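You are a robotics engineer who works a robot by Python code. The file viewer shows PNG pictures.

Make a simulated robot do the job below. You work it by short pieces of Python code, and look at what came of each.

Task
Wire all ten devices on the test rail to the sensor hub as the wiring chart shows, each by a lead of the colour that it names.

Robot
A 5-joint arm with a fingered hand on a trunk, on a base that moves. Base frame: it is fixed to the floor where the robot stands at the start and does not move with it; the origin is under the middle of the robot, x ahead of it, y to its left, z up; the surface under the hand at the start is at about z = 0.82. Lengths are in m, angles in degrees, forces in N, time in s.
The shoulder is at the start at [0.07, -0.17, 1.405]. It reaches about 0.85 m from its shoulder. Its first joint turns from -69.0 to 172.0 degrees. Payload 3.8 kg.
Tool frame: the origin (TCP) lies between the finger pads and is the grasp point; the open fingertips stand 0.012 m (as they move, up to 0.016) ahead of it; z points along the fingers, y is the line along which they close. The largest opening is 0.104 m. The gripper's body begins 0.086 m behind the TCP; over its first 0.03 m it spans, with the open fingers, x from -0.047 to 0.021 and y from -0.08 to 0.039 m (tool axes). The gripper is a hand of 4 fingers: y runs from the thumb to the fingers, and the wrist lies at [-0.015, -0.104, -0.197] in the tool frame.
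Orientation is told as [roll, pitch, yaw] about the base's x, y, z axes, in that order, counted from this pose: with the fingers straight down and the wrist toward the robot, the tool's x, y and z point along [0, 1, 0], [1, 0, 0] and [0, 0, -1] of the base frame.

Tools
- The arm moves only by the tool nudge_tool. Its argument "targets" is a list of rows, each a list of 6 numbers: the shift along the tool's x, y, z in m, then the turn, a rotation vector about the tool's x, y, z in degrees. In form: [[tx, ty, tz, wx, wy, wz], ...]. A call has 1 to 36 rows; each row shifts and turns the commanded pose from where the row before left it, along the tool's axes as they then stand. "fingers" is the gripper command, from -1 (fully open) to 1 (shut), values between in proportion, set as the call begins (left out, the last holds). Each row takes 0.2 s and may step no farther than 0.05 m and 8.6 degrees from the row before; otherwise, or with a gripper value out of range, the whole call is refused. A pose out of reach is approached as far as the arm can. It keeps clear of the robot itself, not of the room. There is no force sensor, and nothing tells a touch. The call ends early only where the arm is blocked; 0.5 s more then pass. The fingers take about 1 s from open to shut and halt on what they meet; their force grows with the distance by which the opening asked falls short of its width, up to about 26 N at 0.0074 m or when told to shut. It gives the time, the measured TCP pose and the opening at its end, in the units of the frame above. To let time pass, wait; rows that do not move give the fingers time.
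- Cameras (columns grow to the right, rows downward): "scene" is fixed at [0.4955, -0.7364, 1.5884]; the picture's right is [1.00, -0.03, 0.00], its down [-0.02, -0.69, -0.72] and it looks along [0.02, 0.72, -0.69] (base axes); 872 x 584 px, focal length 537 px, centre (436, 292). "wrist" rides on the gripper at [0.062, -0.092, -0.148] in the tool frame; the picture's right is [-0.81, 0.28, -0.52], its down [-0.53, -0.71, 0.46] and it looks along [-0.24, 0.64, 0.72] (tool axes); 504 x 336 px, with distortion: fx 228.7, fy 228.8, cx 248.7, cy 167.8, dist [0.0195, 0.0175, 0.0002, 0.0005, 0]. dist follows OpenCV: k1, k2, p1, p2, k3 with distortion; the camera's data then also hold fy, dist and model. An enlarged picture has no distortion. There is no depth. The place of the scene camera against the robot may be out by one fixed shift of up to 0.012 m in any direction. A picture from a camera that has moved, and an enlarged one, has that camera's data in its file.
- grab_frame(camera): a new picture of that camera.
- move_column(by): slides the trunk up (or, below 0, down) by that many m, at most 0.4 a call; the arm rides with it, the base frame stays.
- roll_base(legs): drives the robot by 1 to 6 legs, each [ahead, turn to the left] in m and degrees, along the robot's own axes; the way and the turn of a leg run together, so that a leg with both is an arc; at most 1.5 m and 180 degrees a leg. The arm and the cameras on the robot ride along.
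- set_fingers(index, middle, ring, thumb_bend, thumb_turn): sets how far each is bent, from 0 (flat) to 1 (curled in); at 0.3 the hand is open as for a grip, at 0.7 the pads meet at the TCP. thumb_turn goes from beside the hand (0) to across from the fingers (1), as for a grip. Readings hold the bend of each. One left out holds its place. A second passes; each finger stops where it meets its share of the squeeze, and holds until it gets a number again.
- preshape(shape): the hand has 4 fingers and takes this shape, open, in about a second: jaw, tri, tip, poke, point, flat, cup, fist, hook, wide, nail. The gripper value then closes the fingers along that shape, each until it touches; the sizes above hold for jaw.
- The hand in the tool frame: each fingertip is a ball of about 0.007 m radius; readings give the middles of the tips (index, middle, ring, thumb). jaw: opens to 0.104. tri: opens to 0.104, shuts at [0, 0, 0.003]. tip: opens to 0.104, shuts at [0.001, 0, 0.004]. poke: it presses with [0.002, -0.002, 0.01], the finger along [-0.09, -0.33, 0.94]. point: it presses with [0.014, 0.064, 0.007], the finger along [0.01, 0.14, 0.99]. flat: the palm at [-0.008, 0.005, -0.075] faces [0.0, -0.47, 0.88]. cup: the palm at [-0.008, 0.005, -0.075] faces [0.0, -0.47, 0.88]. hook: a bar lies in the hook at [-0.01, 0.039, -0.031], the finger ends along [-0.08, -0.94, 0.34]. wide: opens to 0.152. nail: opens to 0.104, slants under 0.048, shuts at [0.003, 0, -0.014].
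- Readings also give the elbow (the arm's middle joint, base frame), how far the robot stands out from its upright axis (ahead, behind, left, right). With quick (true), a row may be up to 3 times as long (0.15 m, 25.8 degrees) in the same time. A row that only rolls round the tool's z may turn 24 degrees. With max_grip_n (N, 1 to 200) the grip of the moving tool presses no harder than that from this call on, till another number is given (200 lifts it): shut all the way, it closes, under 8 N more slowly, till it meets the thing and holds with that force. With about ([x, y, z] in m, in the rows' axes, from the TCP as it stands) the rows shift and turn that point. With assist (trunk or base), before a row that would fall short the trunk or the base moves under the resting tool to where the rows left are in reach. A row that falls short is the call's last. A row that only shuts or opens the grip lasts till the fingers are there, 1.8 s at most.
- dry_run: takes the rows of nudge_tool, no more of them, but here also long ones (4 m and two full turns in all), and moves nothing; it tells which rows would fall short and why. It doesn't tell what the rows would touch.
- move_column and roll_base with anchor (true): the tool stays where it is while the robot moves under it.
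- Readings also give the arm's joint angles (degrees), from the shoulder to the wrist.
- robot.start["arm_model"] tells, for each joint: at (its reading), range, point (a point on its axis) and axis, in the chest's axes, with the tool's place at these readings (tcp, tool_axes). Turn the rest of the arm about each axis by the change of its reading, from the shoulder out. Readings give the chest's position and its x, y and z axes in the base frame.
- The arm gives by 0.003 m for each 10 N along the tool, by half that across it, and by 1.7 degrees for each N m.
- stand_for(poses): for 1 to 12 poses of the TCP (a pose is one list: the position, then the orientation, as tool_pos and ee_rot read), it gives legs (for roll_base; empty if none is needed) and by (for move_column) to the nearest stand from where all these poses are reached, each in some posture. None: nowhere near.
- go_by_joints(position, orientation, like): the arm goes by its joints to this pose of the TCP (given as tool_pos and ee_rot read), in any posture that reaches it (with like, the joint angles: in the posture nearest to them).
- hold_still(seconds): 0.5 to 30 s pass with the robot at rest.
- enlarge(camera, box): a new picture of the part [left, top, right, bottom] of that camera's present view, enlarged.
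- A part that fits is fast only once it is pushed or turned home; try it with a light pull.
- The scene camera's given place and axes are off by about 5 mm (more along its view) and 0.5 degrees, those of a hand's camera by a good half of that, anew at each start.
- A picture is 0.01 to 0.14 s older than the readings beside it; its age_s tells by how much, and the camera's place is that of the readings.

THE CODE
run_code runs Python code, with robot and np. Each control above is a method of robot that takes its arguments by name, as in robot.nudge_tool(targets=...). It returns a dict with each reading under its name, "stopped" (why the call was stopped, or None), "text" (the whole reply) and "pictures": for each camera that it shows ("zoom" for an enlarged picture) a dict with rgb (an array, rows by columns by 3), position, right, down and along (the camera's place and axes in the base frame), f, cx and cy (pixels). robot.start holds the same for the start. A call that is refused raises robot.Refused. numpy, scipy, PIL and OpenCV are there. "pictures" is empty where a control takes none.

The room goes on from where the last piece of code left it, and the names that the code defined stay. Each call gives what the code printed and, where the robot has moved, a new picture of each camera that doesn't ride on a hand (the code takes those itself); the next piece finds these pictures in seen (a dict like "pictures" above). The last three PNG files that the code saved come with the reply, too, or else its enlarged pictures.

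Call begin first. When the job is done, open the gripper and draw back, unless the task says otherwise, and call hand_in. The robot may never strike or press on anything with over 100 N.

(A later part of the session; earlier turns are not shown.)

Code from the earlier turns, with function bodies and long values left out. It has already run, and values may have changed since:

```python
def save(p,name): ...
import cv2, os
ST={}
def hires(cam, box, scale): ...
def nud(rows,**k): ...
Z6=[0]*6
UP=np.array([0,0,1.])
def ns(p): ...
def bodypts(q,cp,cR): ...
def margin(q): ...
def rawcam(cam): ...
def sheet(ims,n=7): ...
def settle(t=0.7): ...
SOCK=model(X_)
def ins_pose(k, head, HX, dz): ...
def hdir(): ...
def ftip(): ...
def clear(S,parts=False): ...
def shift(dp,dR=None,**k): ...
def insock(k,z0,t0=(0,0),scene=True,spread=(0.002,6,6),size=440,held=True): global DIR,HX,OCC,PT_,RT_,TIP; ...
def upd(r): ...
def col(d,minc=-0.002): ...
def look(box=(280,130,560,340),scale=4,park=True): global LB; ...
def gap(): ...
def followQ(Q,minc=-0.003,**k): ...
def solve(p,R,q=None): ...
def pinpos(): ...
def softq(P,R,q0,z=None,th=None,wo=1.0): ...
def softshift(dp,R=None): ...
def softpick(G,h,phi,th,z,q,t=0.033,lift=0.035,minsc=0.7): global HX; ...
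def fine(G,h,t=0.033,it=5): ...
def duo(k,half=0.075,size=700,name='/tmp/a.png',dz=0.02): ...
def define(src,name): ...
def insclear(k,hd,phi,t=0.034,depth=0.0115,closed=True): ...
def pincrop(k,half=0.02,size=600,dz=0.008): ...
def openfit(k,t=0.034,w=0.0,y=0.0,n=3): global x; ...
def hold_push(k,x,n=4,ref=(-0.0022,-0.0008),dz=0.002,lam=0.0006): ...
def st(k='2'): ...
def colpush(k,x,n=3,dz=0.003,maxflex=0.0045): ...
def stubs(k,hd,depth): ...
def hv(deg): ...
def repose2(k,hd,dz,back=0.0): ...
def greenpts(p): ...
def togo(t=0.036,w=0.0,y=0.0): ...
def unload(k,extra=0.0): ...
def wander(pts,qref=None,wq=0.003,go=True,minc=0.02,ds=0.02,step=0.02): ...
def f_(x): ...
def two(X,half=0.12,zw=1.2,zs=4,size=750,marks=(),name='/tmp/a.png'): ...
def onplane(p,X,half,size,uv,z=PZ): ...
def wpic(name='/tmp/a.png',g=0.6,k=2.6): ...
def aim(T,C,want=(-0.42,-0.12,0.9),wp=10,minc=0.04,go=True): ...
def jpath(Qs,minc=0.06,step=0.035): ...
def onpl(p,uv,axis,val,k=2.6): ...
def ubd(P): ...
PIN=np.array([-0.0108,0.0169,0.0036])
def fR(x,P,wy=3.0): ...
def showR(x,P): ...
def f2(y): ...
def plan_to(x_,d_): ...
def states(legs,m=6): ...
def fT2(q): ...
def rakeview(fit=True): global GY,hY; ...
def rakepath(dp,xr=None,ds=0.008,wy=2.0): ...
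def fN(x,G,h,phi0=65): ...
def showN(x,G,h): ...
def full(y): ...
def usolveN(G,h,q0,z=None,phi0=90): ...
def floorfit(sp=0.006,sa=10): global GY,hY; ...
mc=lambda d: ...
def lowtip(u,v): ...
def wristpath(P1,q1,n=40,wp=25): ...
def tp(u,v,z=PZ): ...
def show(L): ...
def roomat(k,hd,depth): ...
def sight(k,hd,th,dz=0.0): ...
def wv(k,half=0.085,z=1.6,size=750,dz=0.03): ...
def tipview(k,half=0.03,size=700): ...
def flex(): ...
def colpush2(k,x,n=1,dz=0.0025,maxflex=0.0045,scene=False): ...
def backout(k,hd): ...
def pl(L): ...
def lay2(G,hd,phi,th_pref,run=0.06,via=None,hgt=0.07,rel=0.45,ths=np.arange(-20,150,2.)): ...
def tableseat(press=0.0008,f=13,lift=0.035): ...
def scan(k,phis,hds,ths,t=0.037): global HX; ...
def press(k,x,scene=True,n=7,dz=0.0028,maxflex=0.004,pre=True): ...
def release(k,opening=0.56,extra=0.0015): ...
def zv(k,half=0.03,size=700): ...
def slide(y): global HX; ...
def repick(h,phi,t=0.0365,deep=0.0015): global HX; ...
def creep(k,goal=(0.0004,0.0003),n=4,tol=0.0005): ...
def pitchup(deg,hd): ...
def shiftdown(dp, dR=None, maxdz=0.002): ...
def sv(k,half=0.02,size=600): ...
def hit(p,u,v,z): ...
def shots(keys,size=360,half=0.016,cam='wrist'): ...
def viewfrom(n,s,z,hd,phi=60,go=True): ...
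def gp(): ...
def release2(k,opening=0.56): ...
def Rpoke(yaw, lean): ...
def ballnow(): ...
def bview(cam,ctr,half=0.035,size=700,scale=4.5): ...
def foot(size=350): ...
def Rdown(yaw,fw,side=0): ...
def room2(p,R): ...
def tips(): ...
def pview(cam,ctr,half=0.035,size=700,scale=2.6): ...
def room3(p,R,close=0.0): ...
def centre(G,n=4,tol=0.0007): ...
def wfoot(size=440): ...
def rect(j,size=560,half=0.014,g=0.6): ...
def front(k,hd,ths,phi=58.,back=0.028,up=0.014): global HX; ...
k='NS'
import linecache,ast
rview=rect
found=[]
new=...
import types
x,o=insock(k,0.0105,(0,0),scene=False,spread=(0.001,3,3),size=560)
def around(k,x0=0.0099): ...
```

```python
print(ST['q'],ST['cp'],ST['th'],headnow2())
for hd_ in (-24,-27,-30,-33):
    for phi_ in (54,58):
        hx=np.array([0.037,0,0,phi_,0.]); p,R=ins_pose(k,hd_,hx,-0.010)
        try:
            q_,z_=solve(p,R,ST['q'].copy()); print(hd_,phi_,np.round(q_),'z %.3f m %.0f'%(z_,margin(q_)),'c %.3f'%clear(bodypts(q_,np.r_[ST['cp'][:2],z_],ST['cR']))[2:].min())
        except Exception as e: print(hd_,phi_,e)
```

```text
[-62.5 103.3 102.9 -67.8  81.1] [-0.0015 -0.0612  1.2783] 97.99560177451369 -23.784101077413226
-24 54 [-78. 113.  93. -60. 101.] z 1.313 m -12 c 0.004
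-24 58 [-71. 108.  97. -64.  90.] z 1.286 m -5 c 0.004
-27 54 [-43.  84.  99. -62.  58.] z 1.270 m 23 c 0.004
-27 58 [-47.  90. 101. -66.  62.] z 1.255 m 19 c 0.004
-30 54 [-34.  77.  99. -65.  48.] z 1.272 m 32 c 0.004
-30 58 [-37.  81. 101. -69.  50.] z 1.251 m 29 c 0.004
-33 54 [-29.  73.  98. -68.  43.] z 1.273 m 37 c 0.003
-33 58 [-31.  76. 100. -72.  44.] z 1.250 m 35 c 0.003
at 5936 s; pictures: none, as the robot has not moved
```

```python
pin0=pinpos().copy()
for hd_,phi_ in ((-24.7,57.7),(-25.6,57.3),(-26.7,57),(-28,56.5),(-29.5,56.5)):
    hx=np.array([0.037,0,0,phi_,0.]); _,R=ins_pose(k,hd_,hx,0); p=pin0-R@PIN
    q_,z_=solve(p,R,ST['q'].copy()); d=z_-ST['cp'][2]
    if d>0: col(d)
    followQ([ST['q']+(q_-ST['q'])*t for t in (0.34,0.67,1)],step=0.008)
    if d<0: col(d)
    print(np.round(ST['q']),np.round(ns(pinpos()-pin0)*1000,1),'flex %.4f'%flex())
settle(0.5); x,o=insock(k,0.0099,(0,0),scene=False,spread=(0.001,3,3),size=560)
x=around(k); look((400,120,540,260),6,park=False)
```

```text
[-56.  98. 104. -68.  73.] [ 1.1 -0.3 -0.2] flex 0.0007
[-49.  92. 104. -67.  64.] [1.5 0.8 1.1] flex 0.0005
[-43.  86. 104. -68.  57.] [ 1.1  0.3 -0.4] flex 0.0003
[-39.  83. 104. -69.  53.] [ 1.9 -0.5 -0.4] flex 0.0005
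[-35.  79. 104. -71.  48.] [1.6 0.  1.1] flex 0.0006
NS depth 9.8 tilt n 3.1 s 2.1 [0.65] HX [46.5 14.9 -0.7 54.9  3.2] tool [-3.1 -0.3 30.4] [  2.4  18.6 -13.4   2.1 -20.  -14.5]
NS depth 10.0 tilt n 1.3 s 2.4 [0.62] HX [43.1 10.4  0.1 56.3  2.8] tool [ 1.7 -3.3 27.2] [  2.1  19.1 -14.1   2.1 -20.  -14.5]
  left [ 9.2 -4.8 -6.1] flex 0.0006
NS depth 10.1 tilt n 1.0 s 2.4 [0.71] HX [39.6  3.5  0.4 56.6  2.8] tool [ 7.8 -6.7 23.6] [  1.9  19.6 -13.6   2.1 -20.  -14.5]
  left [ 3.3 -1.3 -2.6] flex 0.0004
NS depth 11.0 tilt n -5.3 s 3.4 [0.68] HX [37.2  3.1  0.9 62.8  0.3] tool [11.2 -7.8 20.6] [  1.6  17.8 -13.    2.1 -20.  -14.5]
  left [ 3.1 -0.7 -0.6] flex 0.0001
at 5950 s; pictures: scene, c.png, a.png
```

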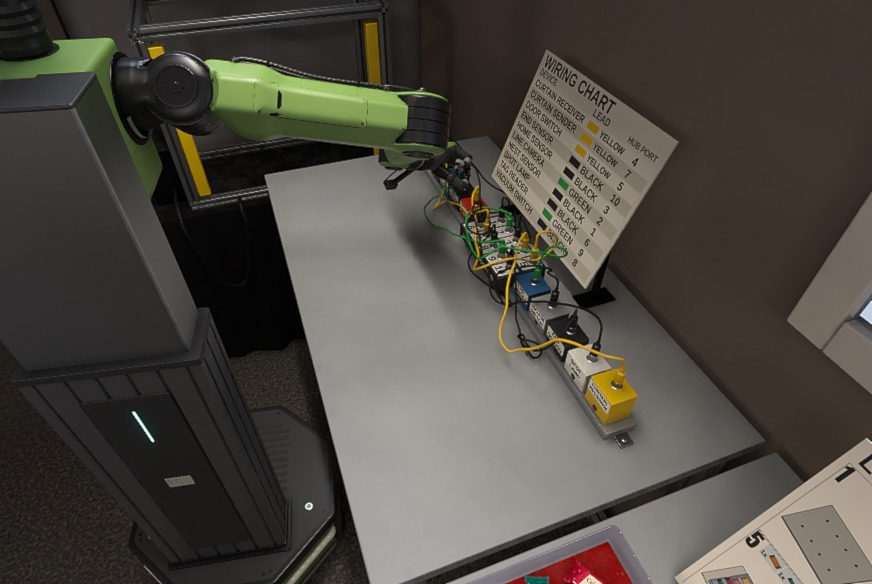

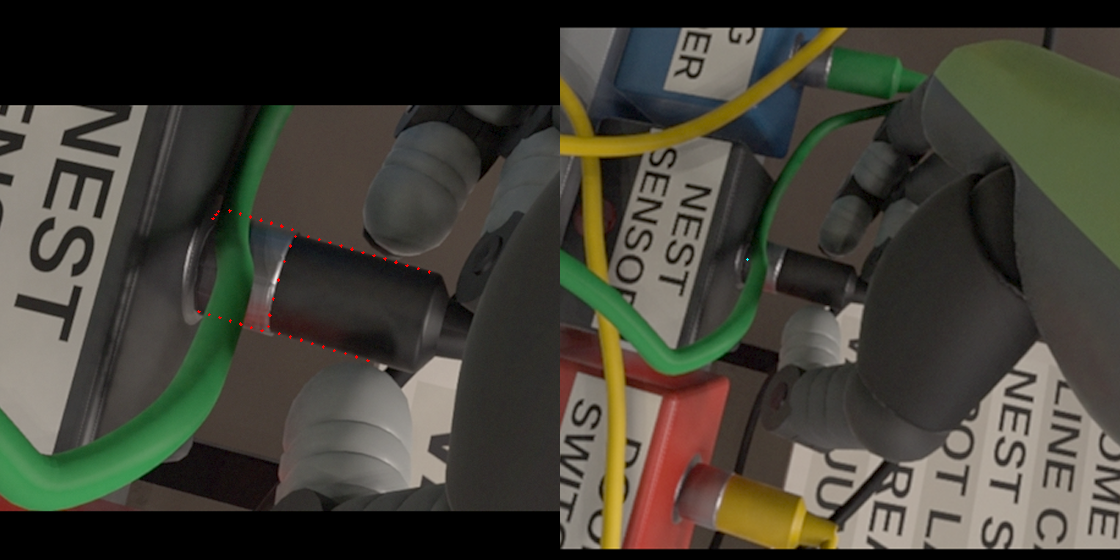

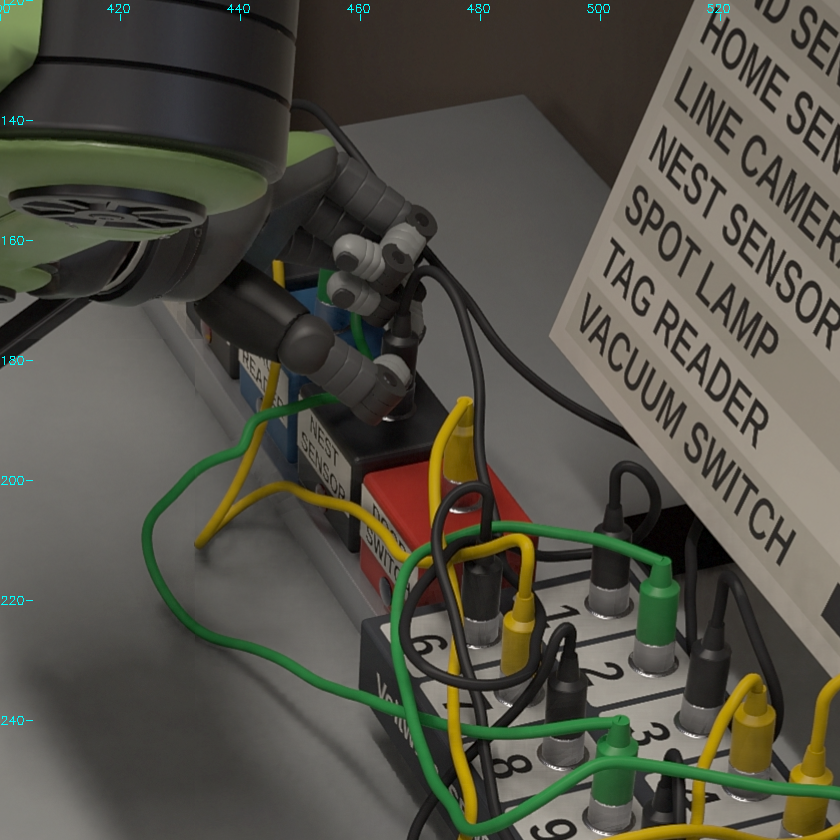

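```python
def repress(k,maxflex=0.0027,n=6):
    ims=[rview(k,size=440)]
    nud([Z6],fingers=1,max_grip_n=12); settle(0.5); nud([Z6],fingers=1,max_grip_n=200); settle(0.5); ims.append(rview(k,size=440)); print(gap(),flex(),ftip())
    for i in range(n):
        if gap()<19.5: break
        col(-0.002); settle(0.5); ims.append(rview(k,size=440)); print('  flex %.4f gap %.1f'%(flex(),gap()),np.round(ns(pinpos()-SOCK[k])*1000,1))
        if flex()>maxflex or pinpos()[2]-SOCK[k][2]<0.019: break
    save(sheet(ims,4),'/tmp/b.png')
repress(k)
```

```text
24.0 0.000315451612749842 [  3.7  10.6 -12.7   2.6 -13.4 -14.3]
  flex 0.0002 gap 24.8 [ 0.5 -0.  28.1]
  flex 0.0009 gap 24.3 [-0.7 -0.3 26.6]
  flex 0.0016 gap 24.8 [-1.2  1.4 25. ]
  flex 0.0024 gap 25.5 [-1.5  1.5 23.2]
  flex 0.0030 gap 24.2 [-2.8  1.  22.2]
at 5958 s; pictures: scene, b.png
```

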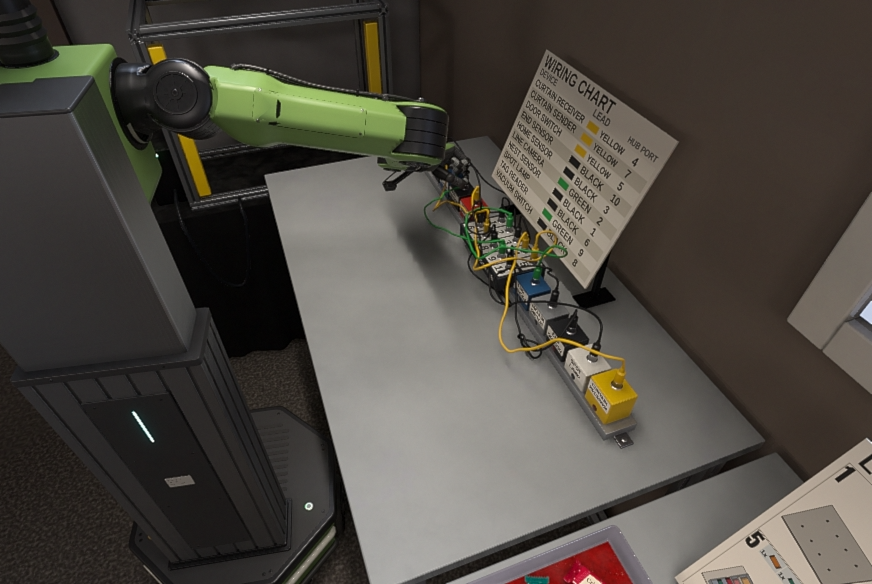

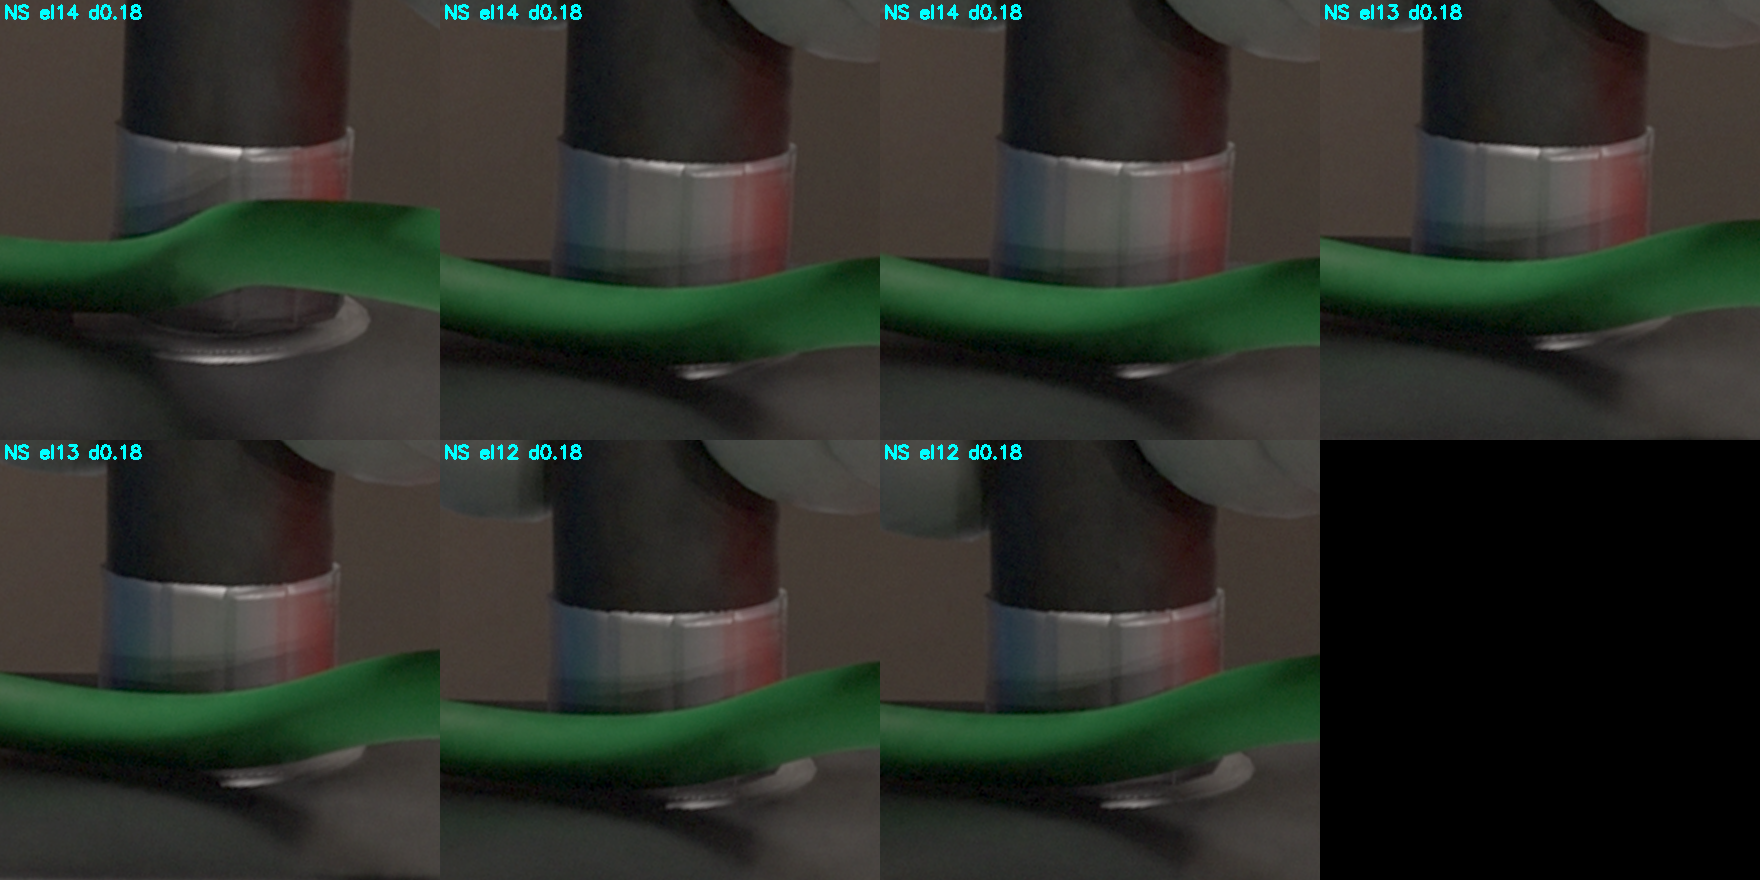

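```python
release2(k,0.56); a=rview(k,size=440)
h=hdir(); shift(UP*0.006); shift(-h*0.014+UP*0.006); shift(-h*0.016+UP*0.008); settle(0.5); print(flex())
save(np.hstack([a]+[rview(j,size=440) for j in ('NS','TR','HS')]),'/tmp/c.png')
col(0.03); settle(0.5); look((400,110,540,250),6,park=False); wpic('/tmp/b.png')
```

```text
flex 0.0012762781661137498
0.00029926991165610327
at 5972 s; pictures: scene, c.png, a.png, b.png
```

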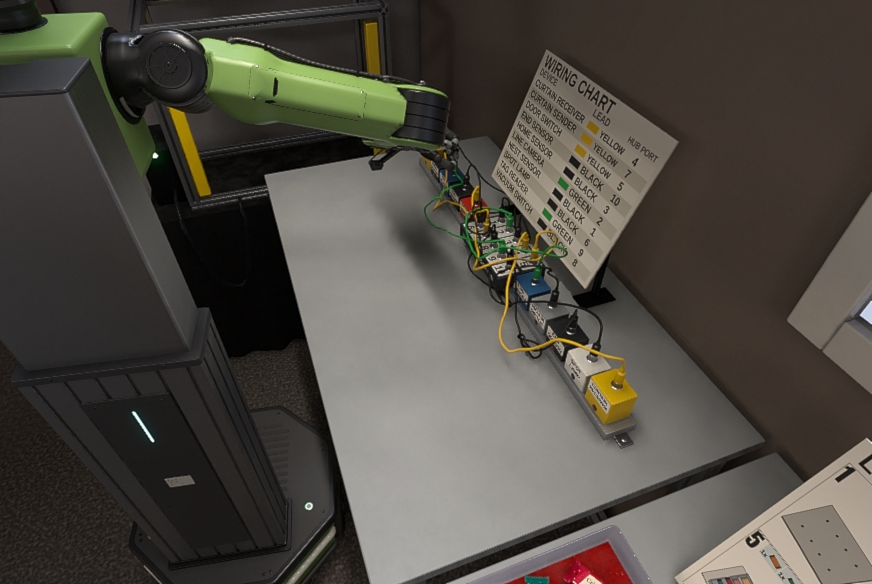

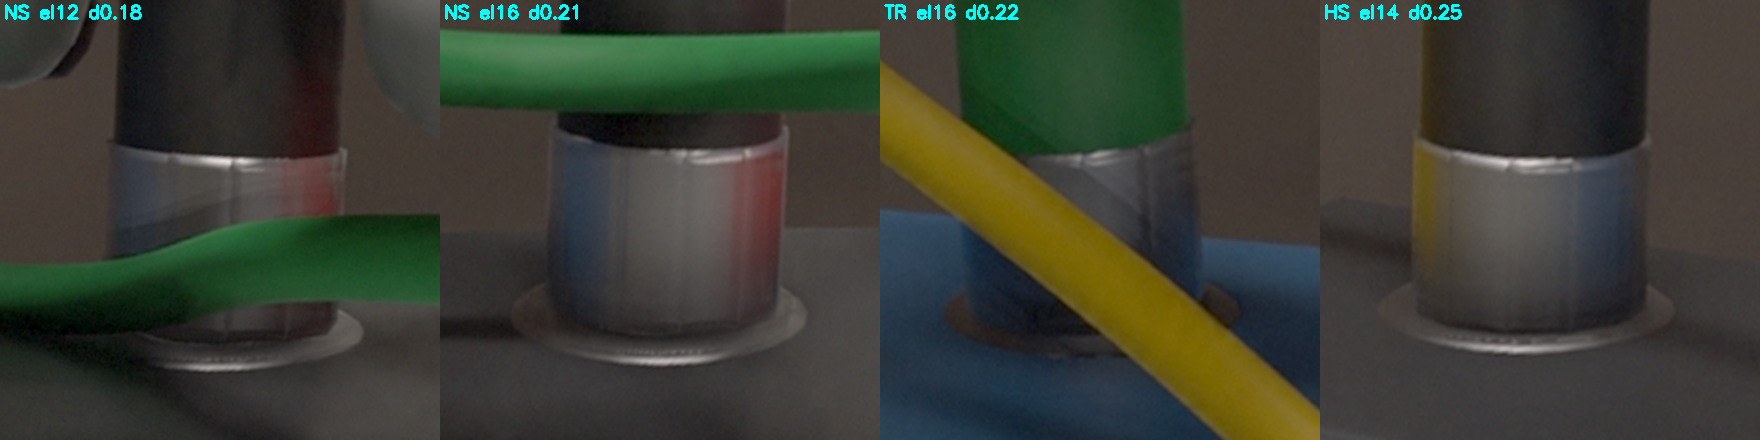

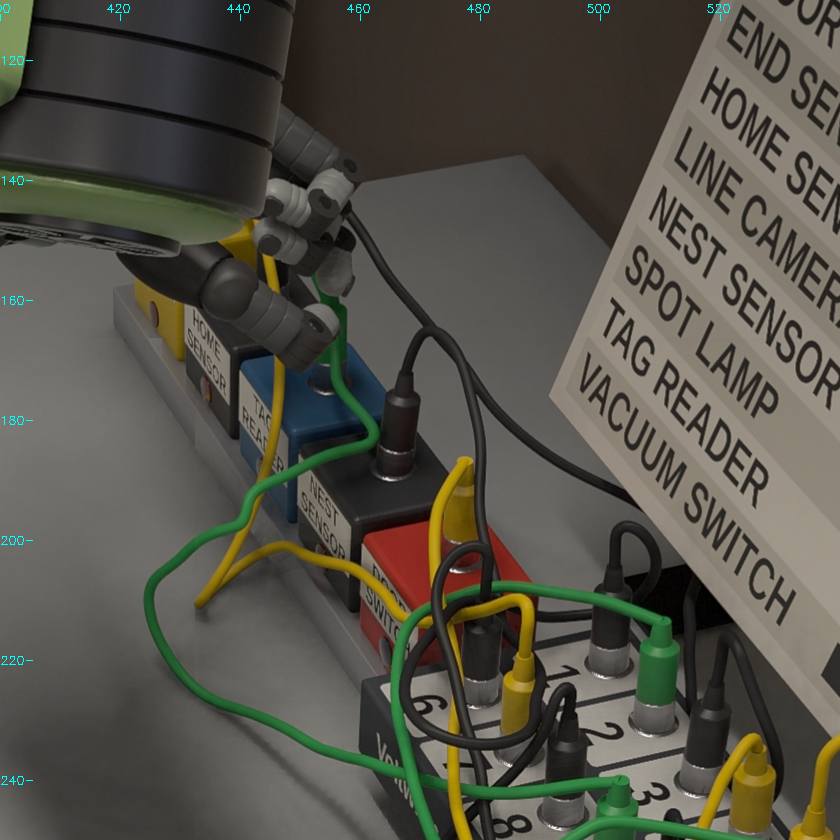

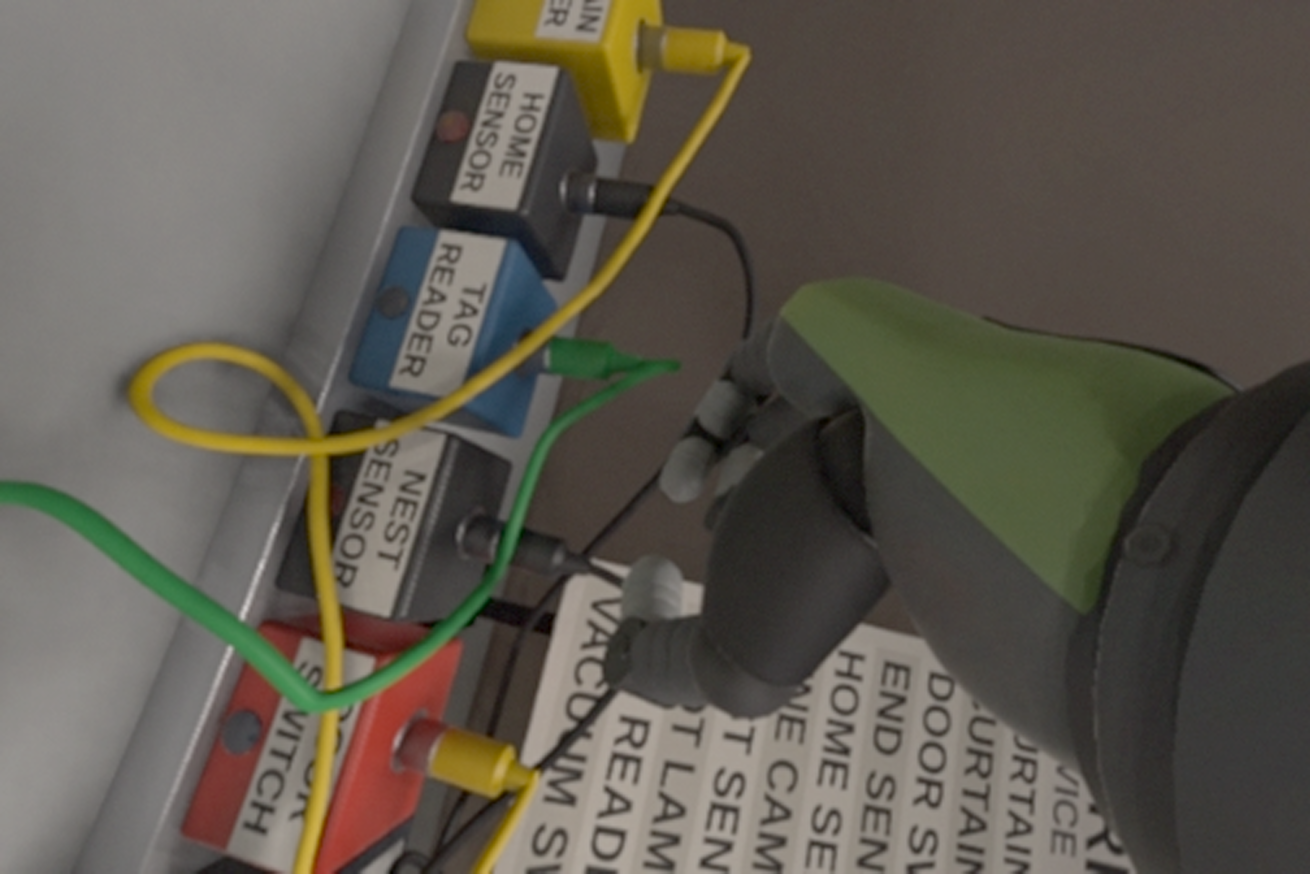

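```python
col(0.04); col(min(0.08,1.483-ST['cp'][2])); settle(0.5)
viewfrom(0.52,0.185,0.95,-15)
K5=('CS','HS','TR','NS','DS')
ims=[rview(j,size=350) for j in K5]
viewfrom(0.515,-0.085,0.945,-15)
ims+=[rview(j,size=350) for j in K5]
ims+=[rview(j,size=350) for j in ('1','2','3','9','6')]
save(sheet(ims,5),'/tmp/b.png')
```

```text
view th 98.0 z 1.237 [-55. 106. 137. -97.  72.]
[0.52  0.185 0.949]
view th 46.0 z 1.348 [-20.  18. 121. -35. -52.]
[ 0.515 -0.085  0.943]
at 5992 s; pictures: scene, b.png
```

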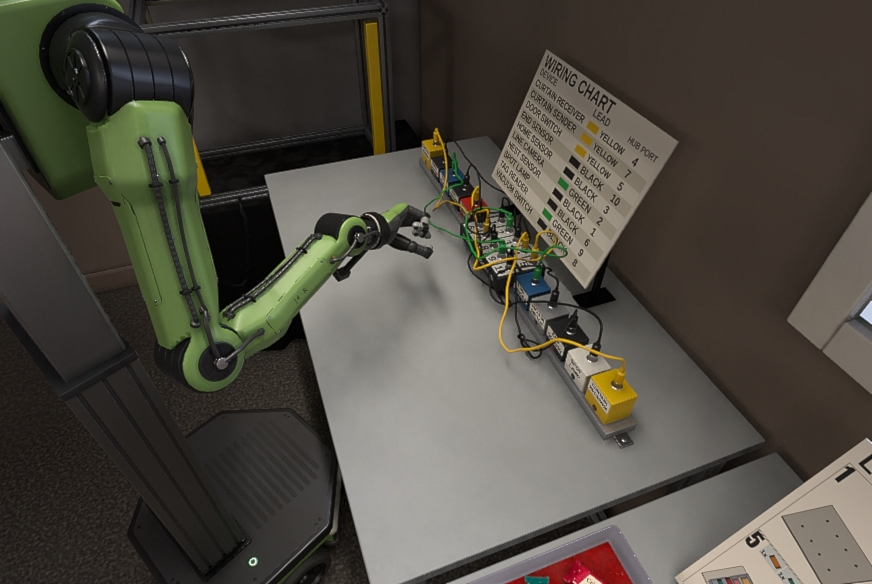

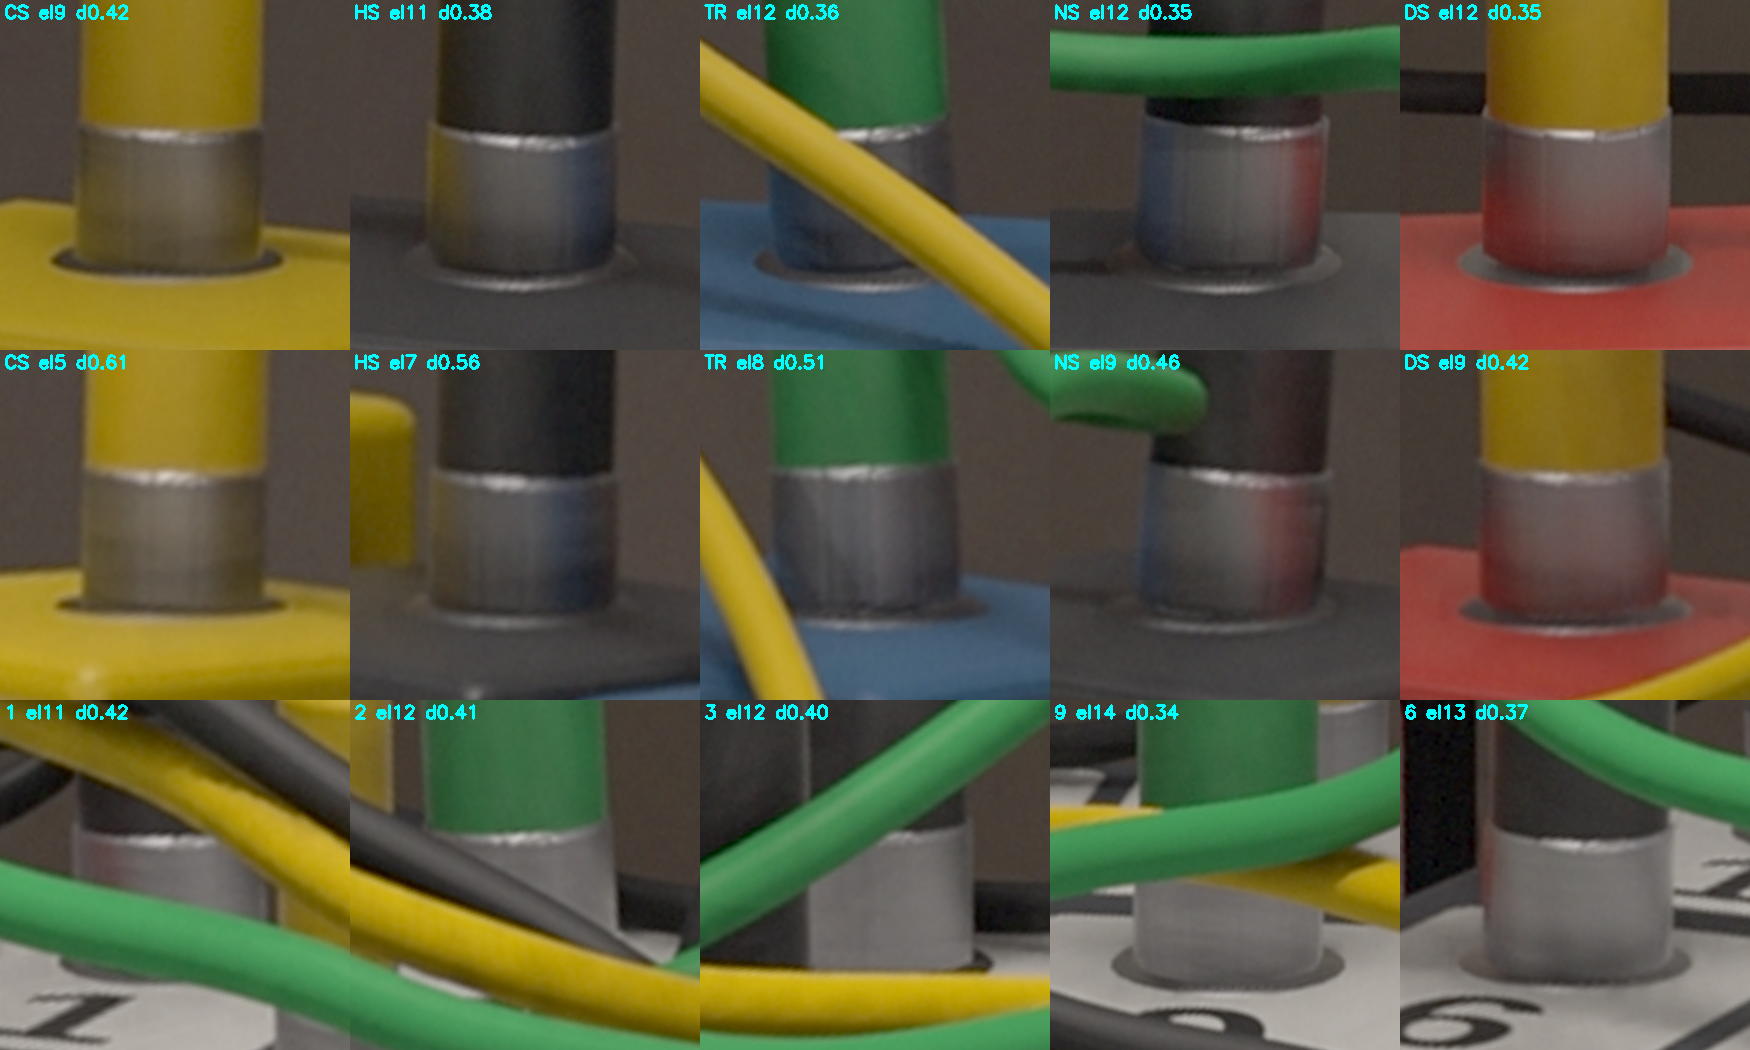

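```python
col(min(0.13,1.483-ST['cp'][2]))
look((400,100,690,450),4)
upd(robot.preshape(shape='jaw')); nud([Z6]*5,fingers=-1); settle(5)
p=hires('scene',[410,115,660,440],4); save(np.clip(255*(p['rgb']/255.)**0.75,0,255).astype(np.uint8),'/tmp/a.png')
now=rawcam('scene')['rgb']; st0=robot.start['pictures']['scene']['rgb']
save(np.vstack([np.hstack([st0,now]),np.hstack([cv2.addWeighted(st0,0.5,now,0.5,0),np.clip(3*np.abs(st0.astype(int)-now.astype(int)),0,255).astype(np.uint8)])]),'/tmp/b.png')
print(np.round(ST['p'],3), ST['r']['opening'], flex())
```

```text
[0.398 0.241 1.113] 0.0976 0.00030800684538880057
at 6009 s; pictures: scene, a.png, b.png
```

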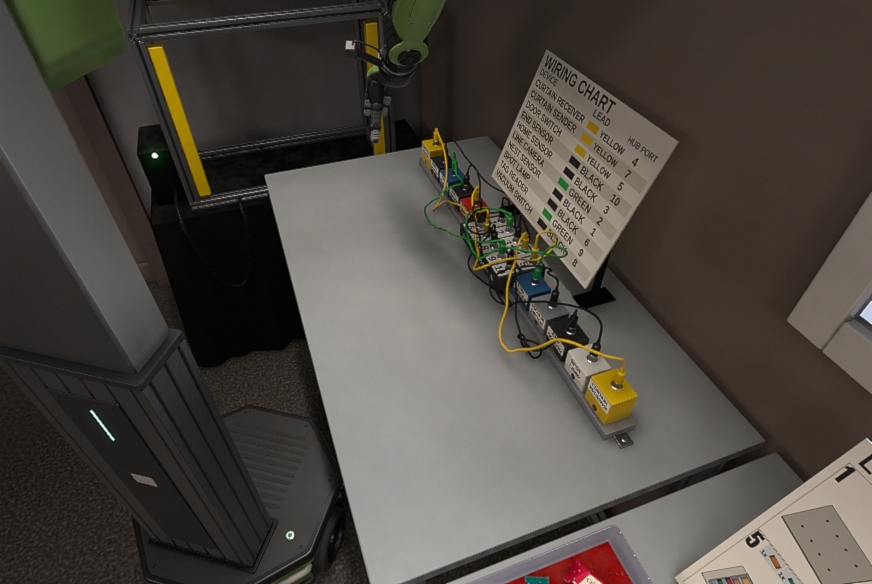

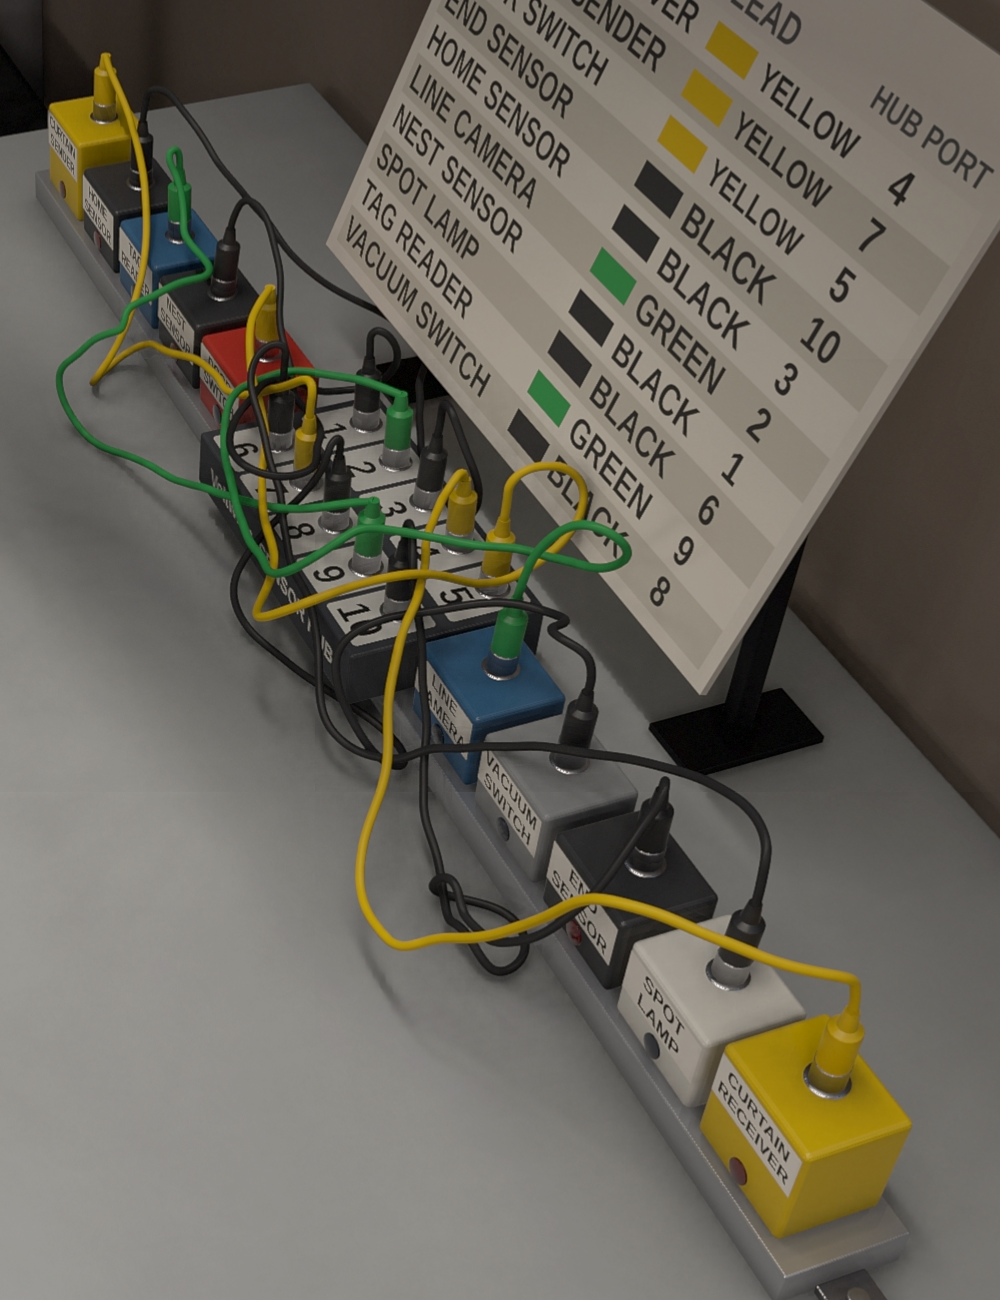

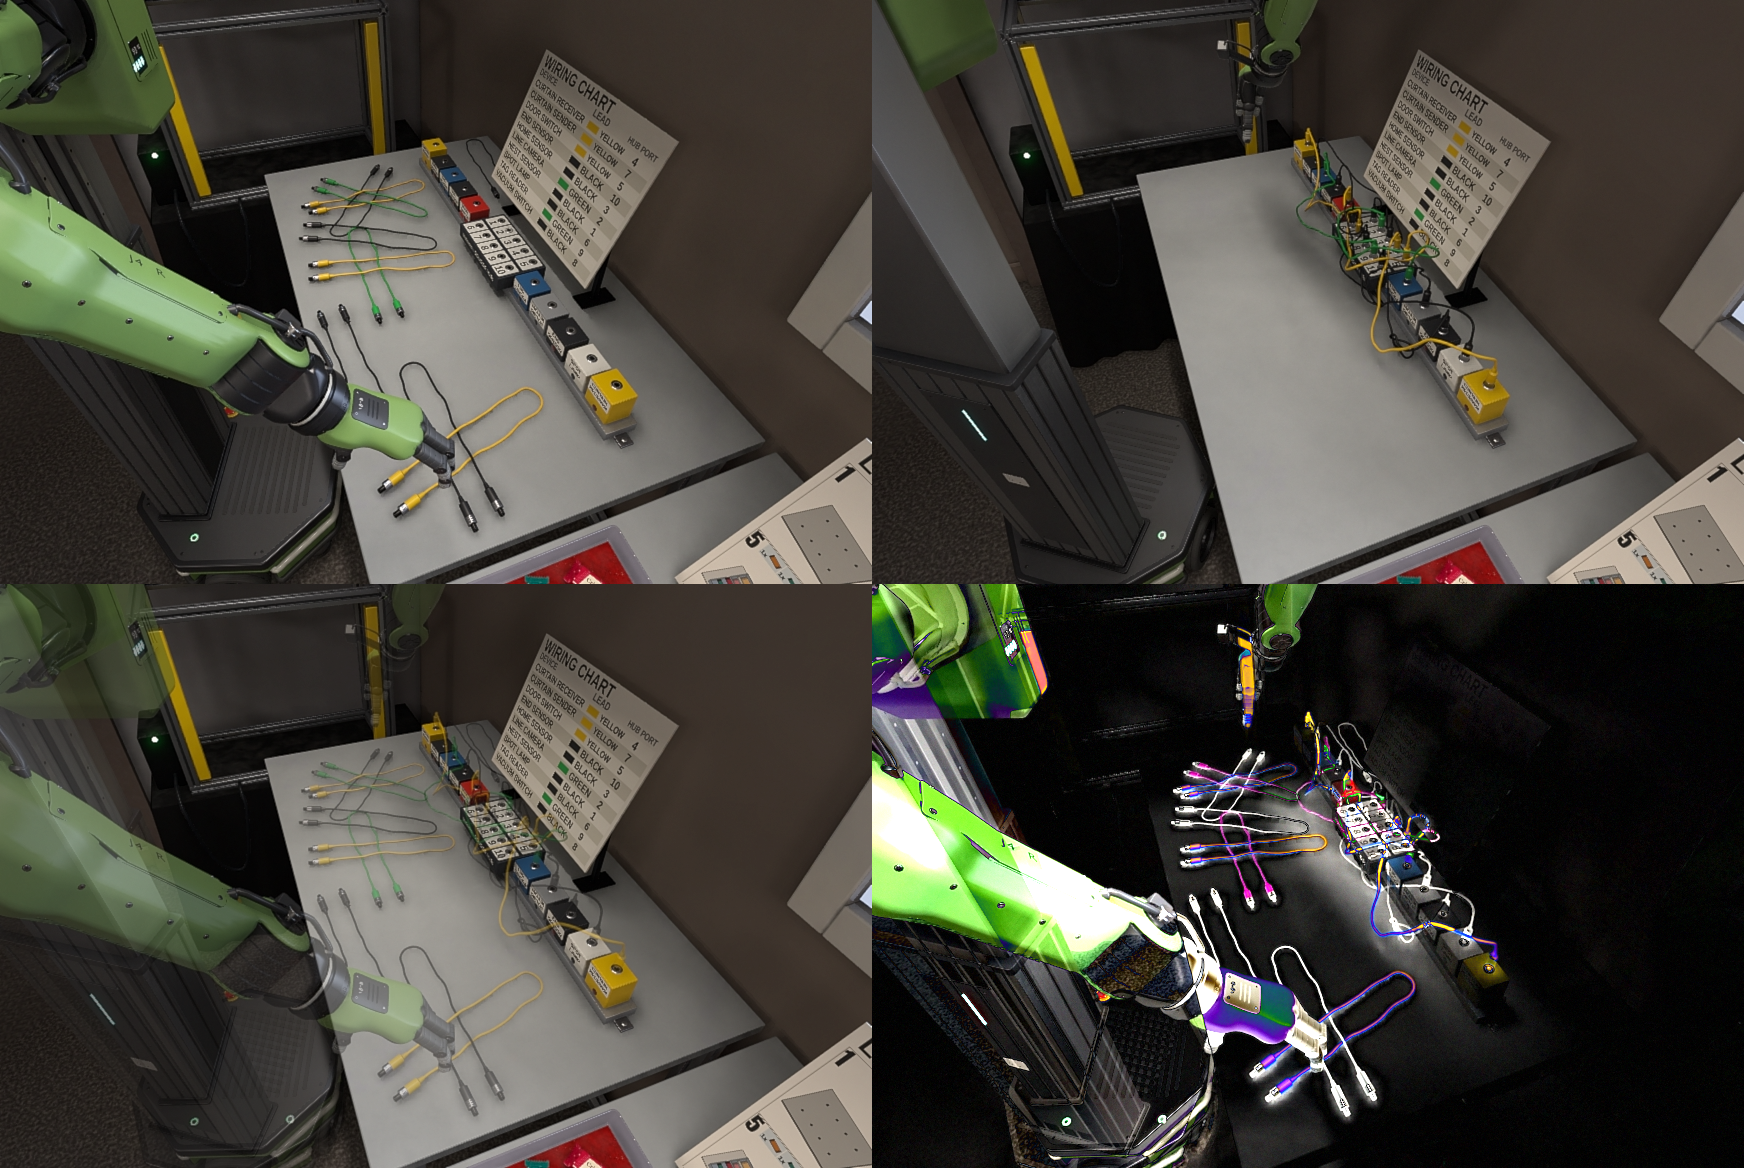

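Request:
hand_in()

```text
Handed in.
```

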